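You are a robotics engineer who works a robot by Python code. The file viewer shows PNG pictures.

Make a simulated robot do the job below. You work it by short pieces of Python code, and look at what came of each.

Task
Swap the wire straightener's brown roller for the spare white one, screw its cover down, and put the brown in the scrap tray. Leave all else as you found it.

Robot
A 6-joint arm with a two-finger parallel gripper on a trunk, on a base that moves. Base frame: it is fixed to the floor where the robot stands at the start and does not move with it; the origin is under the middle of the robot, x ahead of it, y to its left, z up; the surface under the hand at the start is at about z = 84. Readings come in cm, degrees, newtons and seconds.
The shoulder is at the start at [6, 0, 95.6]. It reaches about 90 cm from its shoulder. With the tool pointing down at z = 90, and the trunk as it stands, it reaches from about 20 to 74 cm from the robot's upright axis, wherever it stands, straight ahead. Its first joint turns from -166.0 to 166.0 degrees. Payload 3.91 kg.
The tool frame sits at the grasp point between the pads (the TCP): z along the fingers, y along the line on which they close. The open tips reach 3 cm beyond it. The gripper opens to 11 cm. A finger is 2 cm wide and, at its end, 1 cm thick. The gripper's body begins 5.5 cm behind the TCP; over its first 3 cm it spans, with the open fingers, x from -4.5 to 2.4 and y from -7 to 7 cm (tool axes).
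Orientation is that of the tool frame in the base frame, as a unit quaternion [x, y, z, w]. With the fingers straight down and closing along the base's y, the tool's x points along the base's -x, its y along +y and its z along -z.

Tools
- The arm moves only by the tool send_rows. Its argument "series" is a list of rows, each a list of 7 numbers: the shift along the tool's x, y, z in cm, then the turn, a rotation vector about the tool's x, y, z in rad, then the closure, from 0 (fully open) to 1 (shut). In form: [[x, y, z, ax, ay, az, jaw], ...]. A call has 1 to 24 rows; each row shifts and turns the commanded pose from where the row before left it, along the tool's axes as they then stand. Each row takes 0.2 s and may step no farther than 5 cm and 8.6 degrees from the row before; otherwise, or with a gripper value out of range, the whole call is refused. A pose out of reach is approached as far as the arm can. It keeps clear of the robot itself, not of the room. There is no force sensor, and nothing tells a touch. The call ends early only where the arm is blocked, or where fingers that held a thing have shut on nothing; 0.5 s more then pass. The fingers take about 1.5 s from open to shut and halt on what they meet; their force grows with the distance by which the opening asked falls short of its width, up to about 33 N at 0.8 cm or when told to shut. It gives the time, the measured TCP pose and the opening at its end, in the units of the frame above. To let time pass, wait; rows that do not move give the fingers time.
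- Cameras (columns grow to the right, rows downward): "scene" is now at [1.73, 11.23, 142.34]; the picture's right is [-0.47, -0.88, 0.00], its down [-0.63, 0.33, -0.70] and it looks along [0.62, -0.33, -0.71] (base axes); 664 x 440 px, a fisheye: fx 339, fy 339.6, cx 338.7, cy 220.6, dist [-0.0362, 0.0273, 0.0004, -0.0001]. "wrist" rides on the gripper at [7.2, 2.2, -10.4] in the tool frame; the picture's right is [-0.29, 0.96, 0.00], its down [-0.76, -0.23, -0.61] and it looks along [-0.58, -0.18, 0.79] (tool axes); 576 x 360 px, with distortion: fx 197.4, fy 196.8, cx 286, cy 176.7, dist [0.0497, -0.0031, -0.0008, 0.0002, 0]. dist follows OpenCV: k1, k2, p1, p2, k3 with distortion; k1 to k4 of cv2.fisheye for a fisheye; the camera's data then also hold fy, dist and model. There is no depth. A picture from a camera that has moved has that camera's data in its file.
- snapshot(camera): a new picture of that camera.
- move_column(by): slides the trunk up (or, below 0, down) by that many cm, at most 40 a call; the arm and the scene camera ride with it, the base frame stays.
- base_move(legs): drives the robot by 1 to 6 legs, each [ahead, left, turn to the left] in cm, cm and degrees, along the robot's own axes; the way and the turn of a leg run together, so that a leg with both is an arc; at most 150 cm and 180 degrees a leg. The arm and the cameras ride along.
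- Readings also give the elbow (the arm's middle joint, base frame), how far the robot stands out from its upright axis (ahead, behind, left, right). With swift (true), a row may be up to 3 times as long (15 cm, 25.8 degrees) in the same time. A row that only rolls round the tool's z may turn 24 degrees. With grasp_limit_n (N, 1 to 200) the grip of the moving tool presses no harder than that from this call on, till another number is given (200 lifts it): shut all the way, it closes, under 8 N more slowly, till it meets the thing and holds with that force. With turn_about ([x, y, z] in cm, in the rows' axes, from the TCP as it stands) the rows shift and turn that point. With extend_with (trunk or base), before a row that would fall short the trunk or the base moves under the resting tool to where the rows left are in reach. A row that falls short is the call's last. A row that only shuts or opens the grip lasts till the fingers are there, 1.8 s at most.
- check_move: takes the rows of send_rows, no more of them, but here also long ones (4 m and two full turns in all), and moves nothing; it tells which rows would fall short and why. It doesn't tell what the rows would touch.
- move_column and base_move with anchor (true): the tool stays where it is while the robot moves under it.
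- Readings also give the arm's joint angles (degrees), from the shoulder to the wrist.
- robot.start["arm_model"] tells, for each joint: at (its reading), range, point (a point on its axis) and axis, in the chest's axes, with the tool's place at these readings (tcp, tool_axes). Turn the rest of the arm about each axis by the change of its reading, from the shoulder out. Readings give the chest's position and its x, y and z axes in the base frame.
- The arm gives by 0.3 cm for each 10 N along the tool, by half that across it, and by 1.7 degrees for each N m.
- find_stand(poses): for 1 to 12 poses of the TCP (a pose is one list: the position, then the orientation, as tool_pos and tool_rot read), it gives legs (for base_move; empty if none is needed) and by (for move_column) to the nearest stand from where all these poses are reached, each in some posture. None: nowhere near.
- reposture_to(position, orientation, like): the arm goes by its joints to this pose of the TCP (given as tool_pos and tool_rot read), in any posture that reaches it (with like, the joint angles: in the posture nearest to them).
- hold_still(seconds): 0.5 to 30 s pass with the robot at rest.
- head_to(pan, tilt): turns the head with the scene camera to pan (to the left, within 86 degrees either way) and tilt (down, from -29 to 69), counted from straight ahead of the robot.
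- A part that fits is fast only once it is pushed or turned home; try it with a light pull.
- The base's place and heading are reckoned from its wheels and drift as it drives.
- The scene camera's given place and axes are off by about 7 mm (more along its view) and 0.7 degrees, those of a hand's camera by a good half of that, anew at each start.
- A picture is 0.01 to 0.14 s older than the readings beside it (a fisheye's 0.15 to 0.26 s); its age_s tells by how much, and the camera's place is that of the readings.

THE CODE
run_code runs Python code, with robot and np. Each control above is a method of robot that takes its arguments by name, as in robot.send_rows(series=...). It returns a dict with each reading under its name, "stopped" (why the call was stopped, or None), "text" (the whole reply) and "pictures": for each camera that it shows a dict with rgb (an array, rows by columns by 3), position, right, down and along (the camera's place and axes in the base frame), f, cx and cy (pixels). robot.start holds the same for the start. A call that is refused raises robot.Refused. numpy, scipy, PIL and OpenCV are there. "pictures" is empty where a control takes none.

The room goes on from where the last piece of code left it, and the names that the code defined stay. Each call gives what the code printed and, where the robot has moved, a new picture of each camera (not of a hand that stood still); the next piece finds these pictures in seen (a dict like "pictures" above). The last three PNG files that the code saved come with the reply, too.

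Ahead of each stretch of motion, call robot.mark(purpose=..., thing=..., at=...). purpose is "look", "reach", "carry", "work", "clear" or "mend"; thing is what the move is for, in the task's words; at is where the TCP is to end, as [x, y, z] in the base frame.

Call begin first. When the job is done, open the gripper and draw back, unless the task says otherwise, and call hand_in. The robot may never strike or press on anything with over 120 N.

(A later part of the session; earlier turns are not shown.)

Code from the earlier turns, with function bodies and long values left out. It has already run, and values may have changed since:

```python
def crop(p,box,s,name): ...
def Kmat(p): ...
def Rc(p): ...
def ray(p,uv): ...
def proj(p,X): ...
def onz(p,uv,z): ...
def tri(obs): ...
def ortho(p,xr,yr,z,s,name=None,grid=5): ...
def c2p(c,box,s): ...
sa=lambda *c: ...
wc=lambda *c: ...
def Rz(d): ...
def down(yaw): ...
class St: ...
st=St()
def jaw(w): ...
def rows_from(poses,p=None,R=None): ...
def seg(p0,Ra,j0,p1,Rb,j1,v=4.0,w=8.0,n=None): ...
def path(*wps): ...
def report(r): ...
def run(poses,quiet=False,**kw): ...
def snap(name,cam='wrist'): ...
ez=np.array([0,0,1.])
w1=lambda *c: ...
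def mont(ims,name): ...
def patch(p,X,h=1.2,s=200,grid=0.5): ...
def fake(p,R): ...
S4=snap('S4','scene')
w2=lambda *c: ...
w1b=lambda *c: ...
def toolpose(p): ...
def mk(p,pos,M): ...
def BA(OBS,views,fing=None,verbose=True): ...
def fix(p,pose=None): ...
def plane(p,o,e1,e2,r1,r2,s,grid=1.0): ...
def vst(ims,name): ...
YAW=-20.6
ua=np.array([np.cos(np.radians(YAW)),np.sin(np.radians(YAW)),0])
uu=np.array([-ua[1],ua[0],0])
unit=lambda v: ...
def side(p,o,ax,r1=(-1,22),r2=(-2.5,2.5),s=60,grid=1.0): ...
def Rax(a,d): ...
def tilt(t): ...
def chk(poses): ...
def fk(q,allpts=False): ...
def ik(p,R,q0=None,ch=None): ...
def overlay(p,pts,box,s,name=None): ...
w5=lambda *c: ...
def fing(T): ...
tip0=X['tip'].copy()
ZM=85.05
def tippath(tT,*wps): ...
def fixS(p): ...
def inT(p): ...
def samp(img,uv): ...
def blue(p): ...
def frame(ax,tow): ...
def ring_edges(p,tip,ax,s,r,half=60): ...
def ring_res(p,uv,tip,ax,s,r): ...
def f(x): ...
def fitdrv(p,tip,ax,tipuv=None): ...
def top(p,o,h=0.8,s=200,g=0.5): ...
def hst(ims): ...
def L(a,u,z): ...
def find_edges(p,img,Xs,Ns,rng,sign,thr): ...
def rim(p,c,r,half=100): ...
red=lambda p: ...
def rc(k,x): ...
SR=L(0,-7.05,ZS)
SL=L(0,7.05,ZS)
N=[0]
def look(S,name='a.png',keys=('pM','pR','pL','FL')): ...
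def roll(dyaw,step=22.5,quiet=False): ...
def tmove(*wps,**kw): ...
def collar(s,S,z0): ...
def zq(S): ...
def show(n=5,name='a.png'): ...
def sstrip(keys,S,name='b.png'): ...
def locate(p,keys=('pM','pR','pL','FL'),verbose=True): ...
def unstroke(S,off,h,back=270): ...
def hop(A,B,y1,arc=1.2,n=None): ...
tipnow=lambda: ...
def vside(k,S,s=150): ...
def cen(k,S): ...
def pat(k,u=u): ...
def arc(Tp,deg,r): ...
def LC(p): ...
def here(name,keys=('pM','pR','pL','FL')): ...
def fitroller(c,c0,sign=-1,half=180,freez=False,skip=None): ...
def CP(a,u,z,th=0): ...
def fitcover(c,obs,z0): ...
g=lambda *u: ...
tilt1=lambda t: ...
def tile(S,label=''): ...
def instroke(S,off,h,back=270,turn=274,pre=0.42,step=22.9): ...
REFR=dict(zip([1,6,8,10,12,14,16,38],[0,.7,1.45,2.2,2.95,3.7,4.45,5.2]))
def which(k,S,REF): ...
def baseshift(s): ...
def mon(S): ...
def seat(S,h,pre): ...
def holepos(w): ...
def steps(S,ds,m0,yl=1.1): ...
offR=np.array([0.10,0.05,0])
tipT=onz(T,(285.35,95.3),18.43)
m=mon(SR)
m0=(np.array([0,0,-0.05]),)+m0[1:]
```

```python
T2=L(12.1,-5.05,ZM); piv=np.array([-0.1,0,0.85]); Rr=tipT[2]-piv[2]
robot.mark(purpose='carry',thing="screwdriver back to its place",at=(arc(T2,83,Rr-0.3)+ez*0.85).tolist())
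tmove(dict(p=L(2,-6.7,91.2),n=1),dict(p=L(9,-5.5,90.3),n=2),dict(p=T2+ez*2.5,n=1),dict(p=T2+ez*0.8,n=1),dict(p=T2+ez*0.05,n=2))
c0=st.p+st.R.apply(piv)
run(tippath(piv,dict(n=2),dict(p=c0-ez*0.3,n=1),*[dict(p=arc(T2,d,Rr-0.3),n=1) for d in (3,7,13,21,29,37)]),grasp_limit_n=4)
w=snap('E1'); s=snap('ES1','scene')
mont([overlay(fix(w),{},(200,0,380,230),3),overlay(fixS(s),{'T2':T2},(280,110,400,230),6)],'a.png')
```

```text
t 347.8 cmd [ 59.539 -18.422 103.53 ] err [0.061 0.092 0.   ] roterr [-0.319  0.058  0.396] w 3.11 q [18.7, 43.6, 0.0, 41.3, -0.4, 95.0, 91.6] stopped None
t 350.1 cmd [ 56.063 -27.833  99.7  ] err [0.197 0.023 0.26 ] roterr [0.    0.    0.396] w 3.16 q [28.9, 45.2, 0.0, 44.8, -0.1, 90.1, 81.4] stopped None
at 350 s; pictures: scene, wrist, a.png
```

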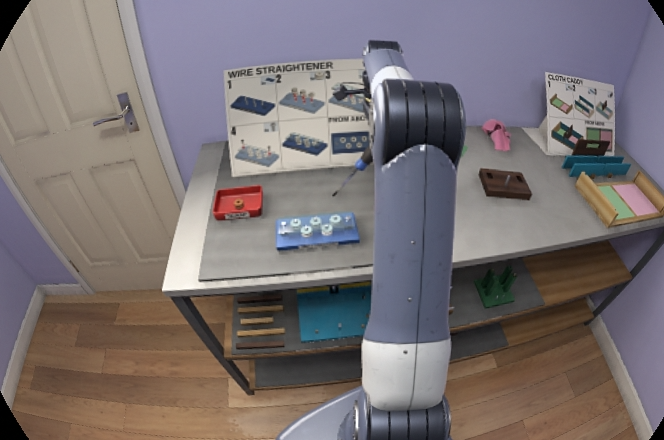

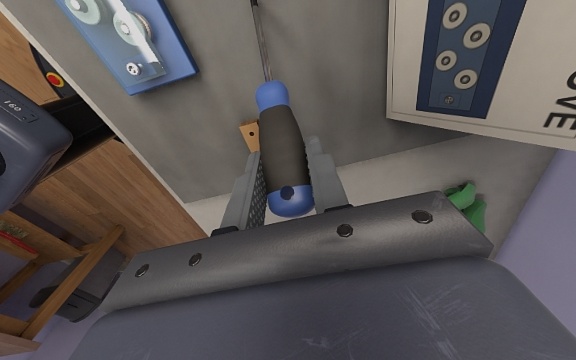

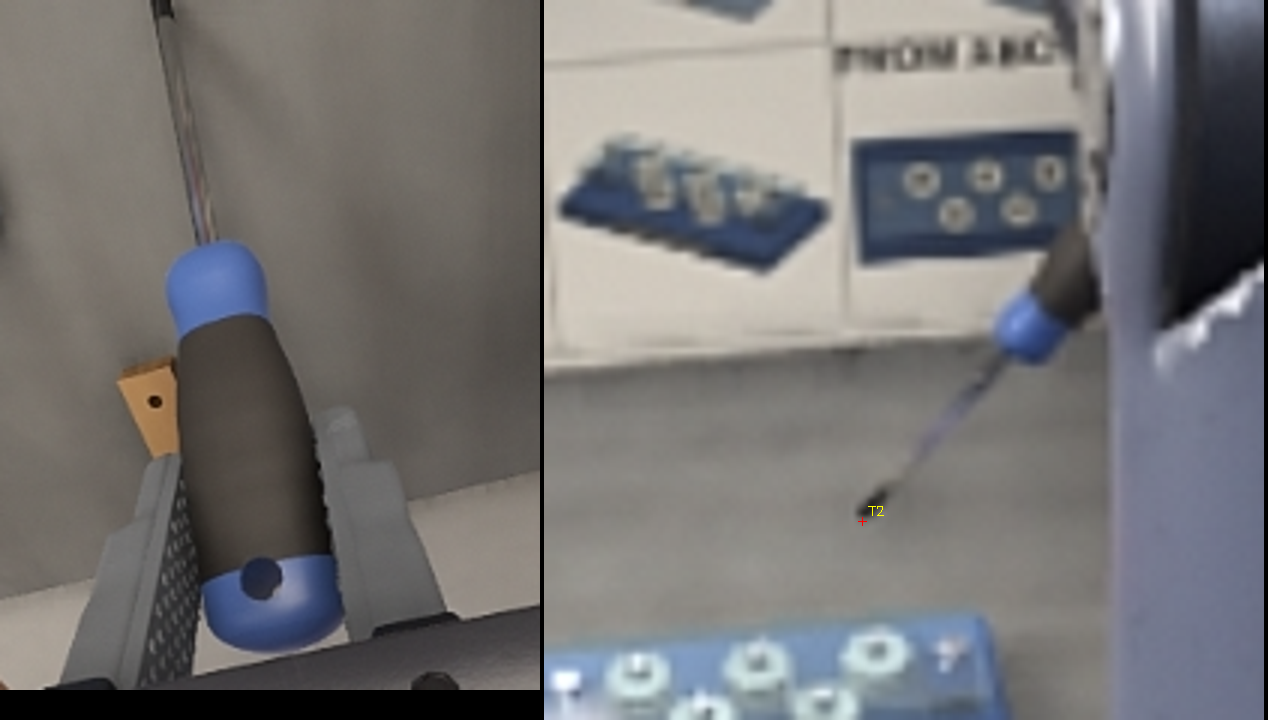

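```python
run(tippath(piv,*[dict(p=arc(T2,d,Rr-0.3),n=1) for d in (43,51,59,67,73.5,78.5,81.5,83,83.6)]))
p=st.p.copy(); Pend=p+ez*14-ua*4-uu*2
robot.mark(purpose='clear',thing="screwdriver",at=Pend.tolist())
run(path(dict(j=jaw(3.5),n=1),dict(j=jaw(4.3),n=1)),quiet=True)
run(path(dict(p=p+ez*1.2,n=1),dict(p=p+ez*4.5,n=1),dict(p=p+ez*7.5-ua*0.5,j=jaw(5),n=1),dict(p=Pend,j=0,n=5)),grasp_limit_n=200)
w=snap('F1'); s=snap('FS1','scene')
vst([overlay(S4,{},(200,165,420,265),6),overlay(s,{},(200,165,420,265),6)],'a.png')
print([(k,cen(k,SL)) for k in ['H5','H43','H47','H99','H100','H104']])
vst([hst([vside(k,SL) for k in ['H15','H43','H99','H104']]),hst([vside(k,SR) for k in ['W8','D4','E1']])],'b.png')
```

```text
t 352.3 cmd [ 53.68  -34.173  87.826] err [ 0.31  -0.147 -0.016] roterr [0.094 0.065 0.396] w 3.16 q [35.6, 52.8, 0.0, 52.2, 0.0, 75.0, 74.6] stopped None
t 355.1 cmd [ 49.233 -34.638 101.826] err [0.317 0.078 0.024] roterr [-0.094 -0.065  0.396] w 11.0 q [38.5, 41.6, 0.0, 47.4, 0.0, 91.0, 71.6] stopped None
[('H5', np.float64(-0.04)), ('H43', np.float64(0.46)), ('H47', np.float64(0.54)), ('H99', np.float64(-0.02)), ('H100', np.float64(-0.02)), ('H104', np.float64(-0.04))]
at 355 s; pictures: scene, wrist, a.png, b.png
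```

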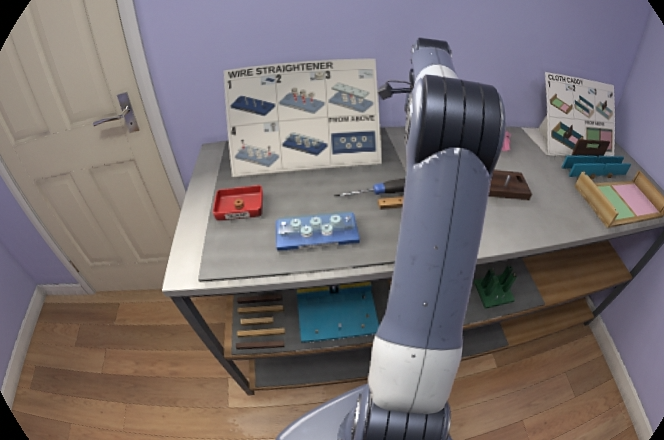

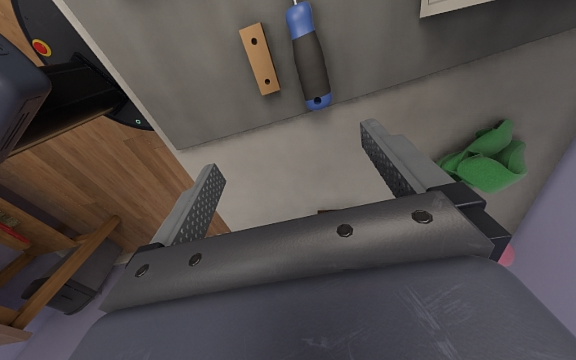

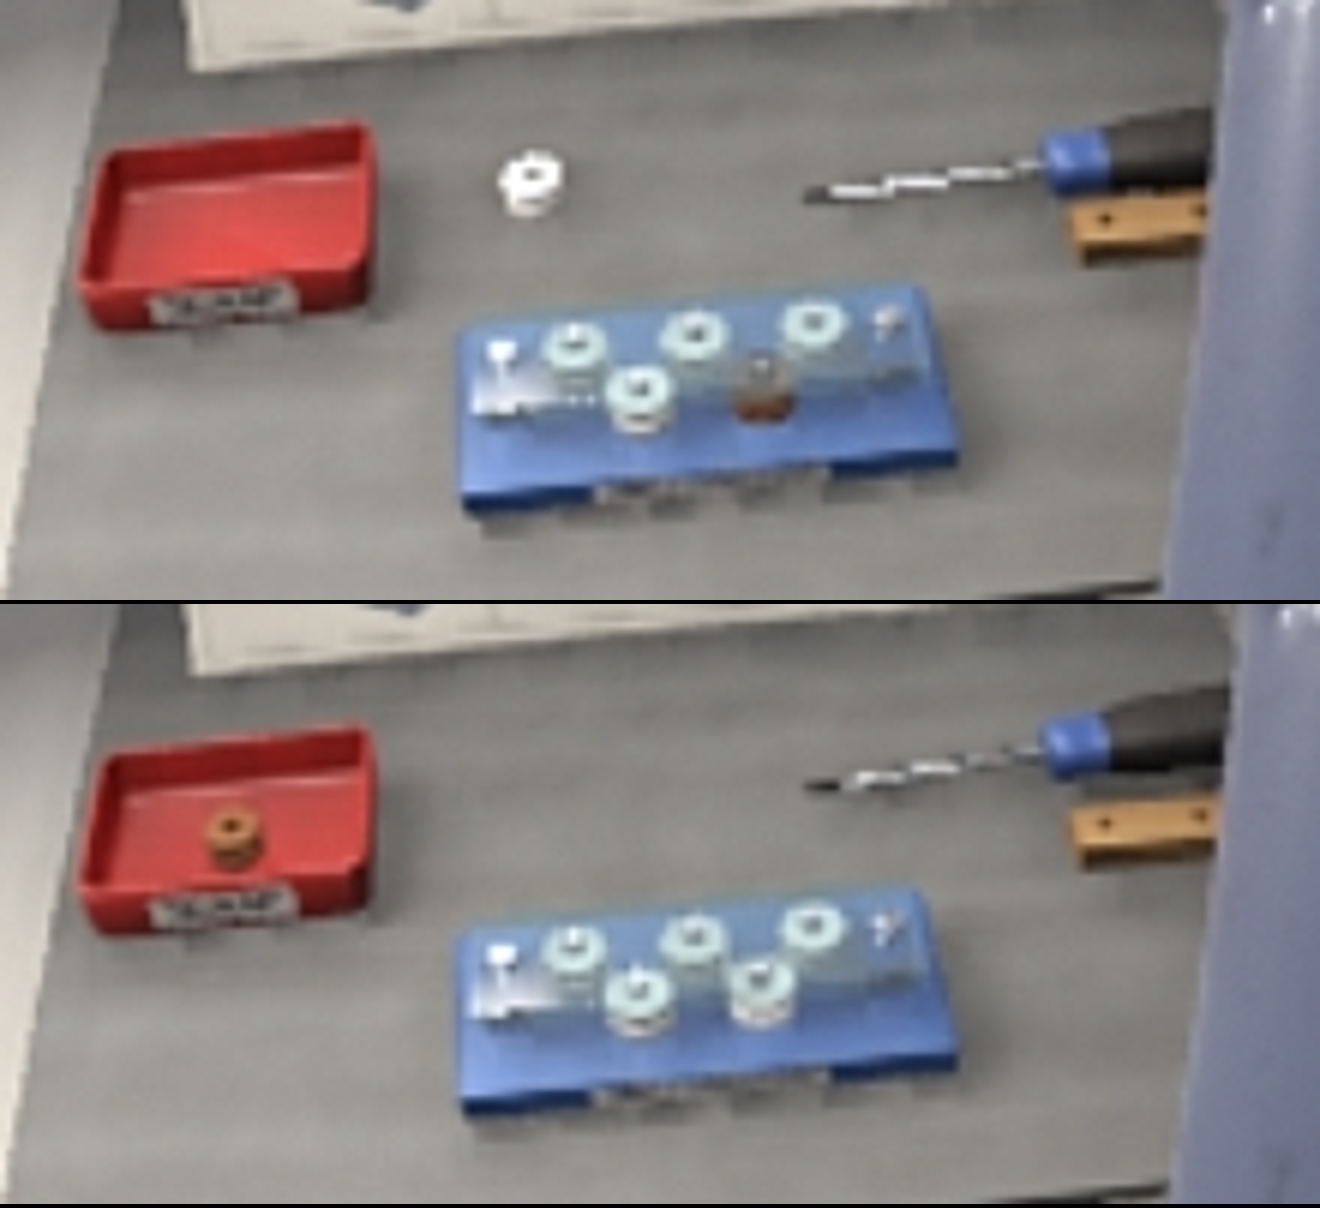

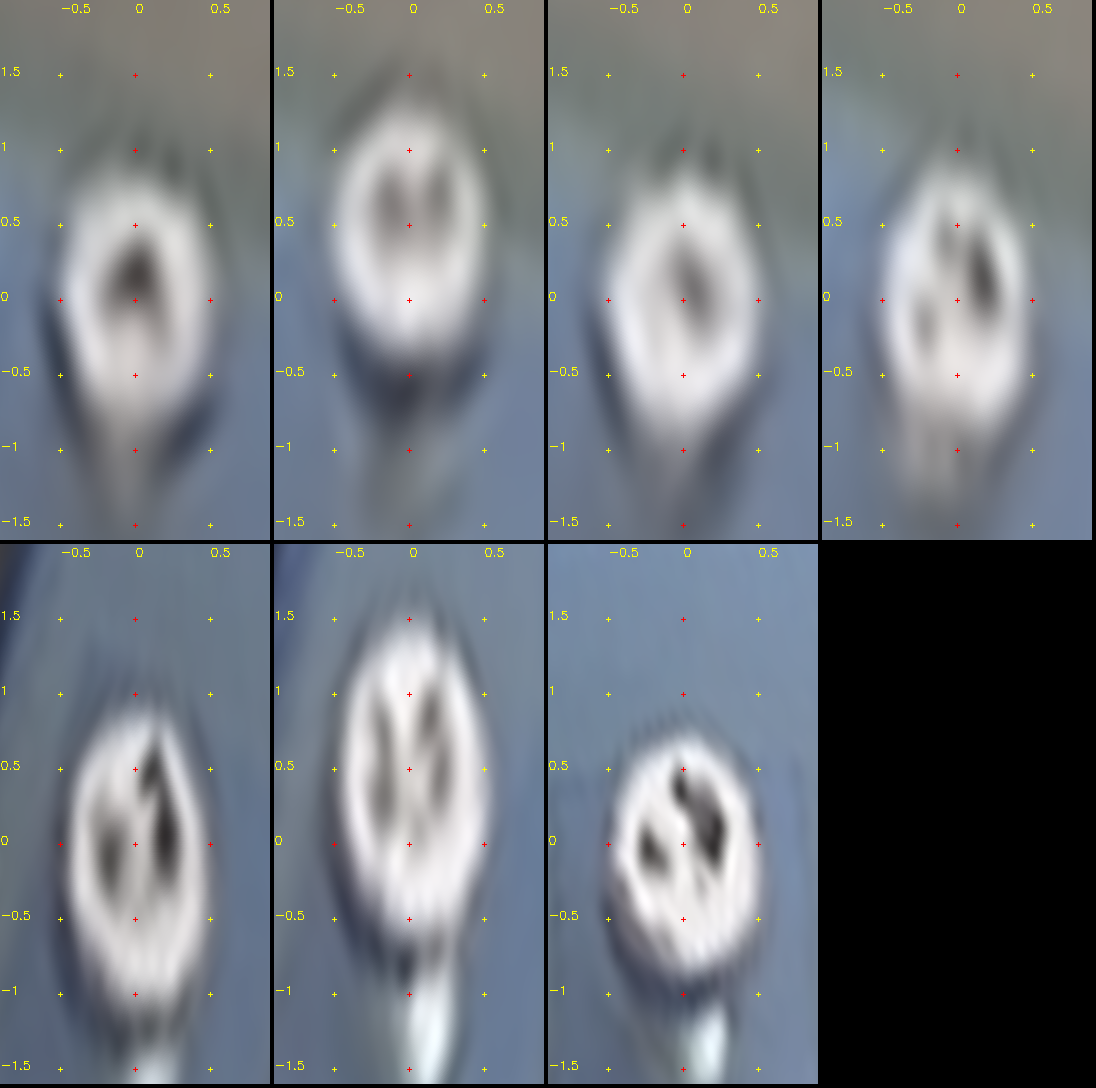

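Request:
hand_in()

```text
Handed in.
```

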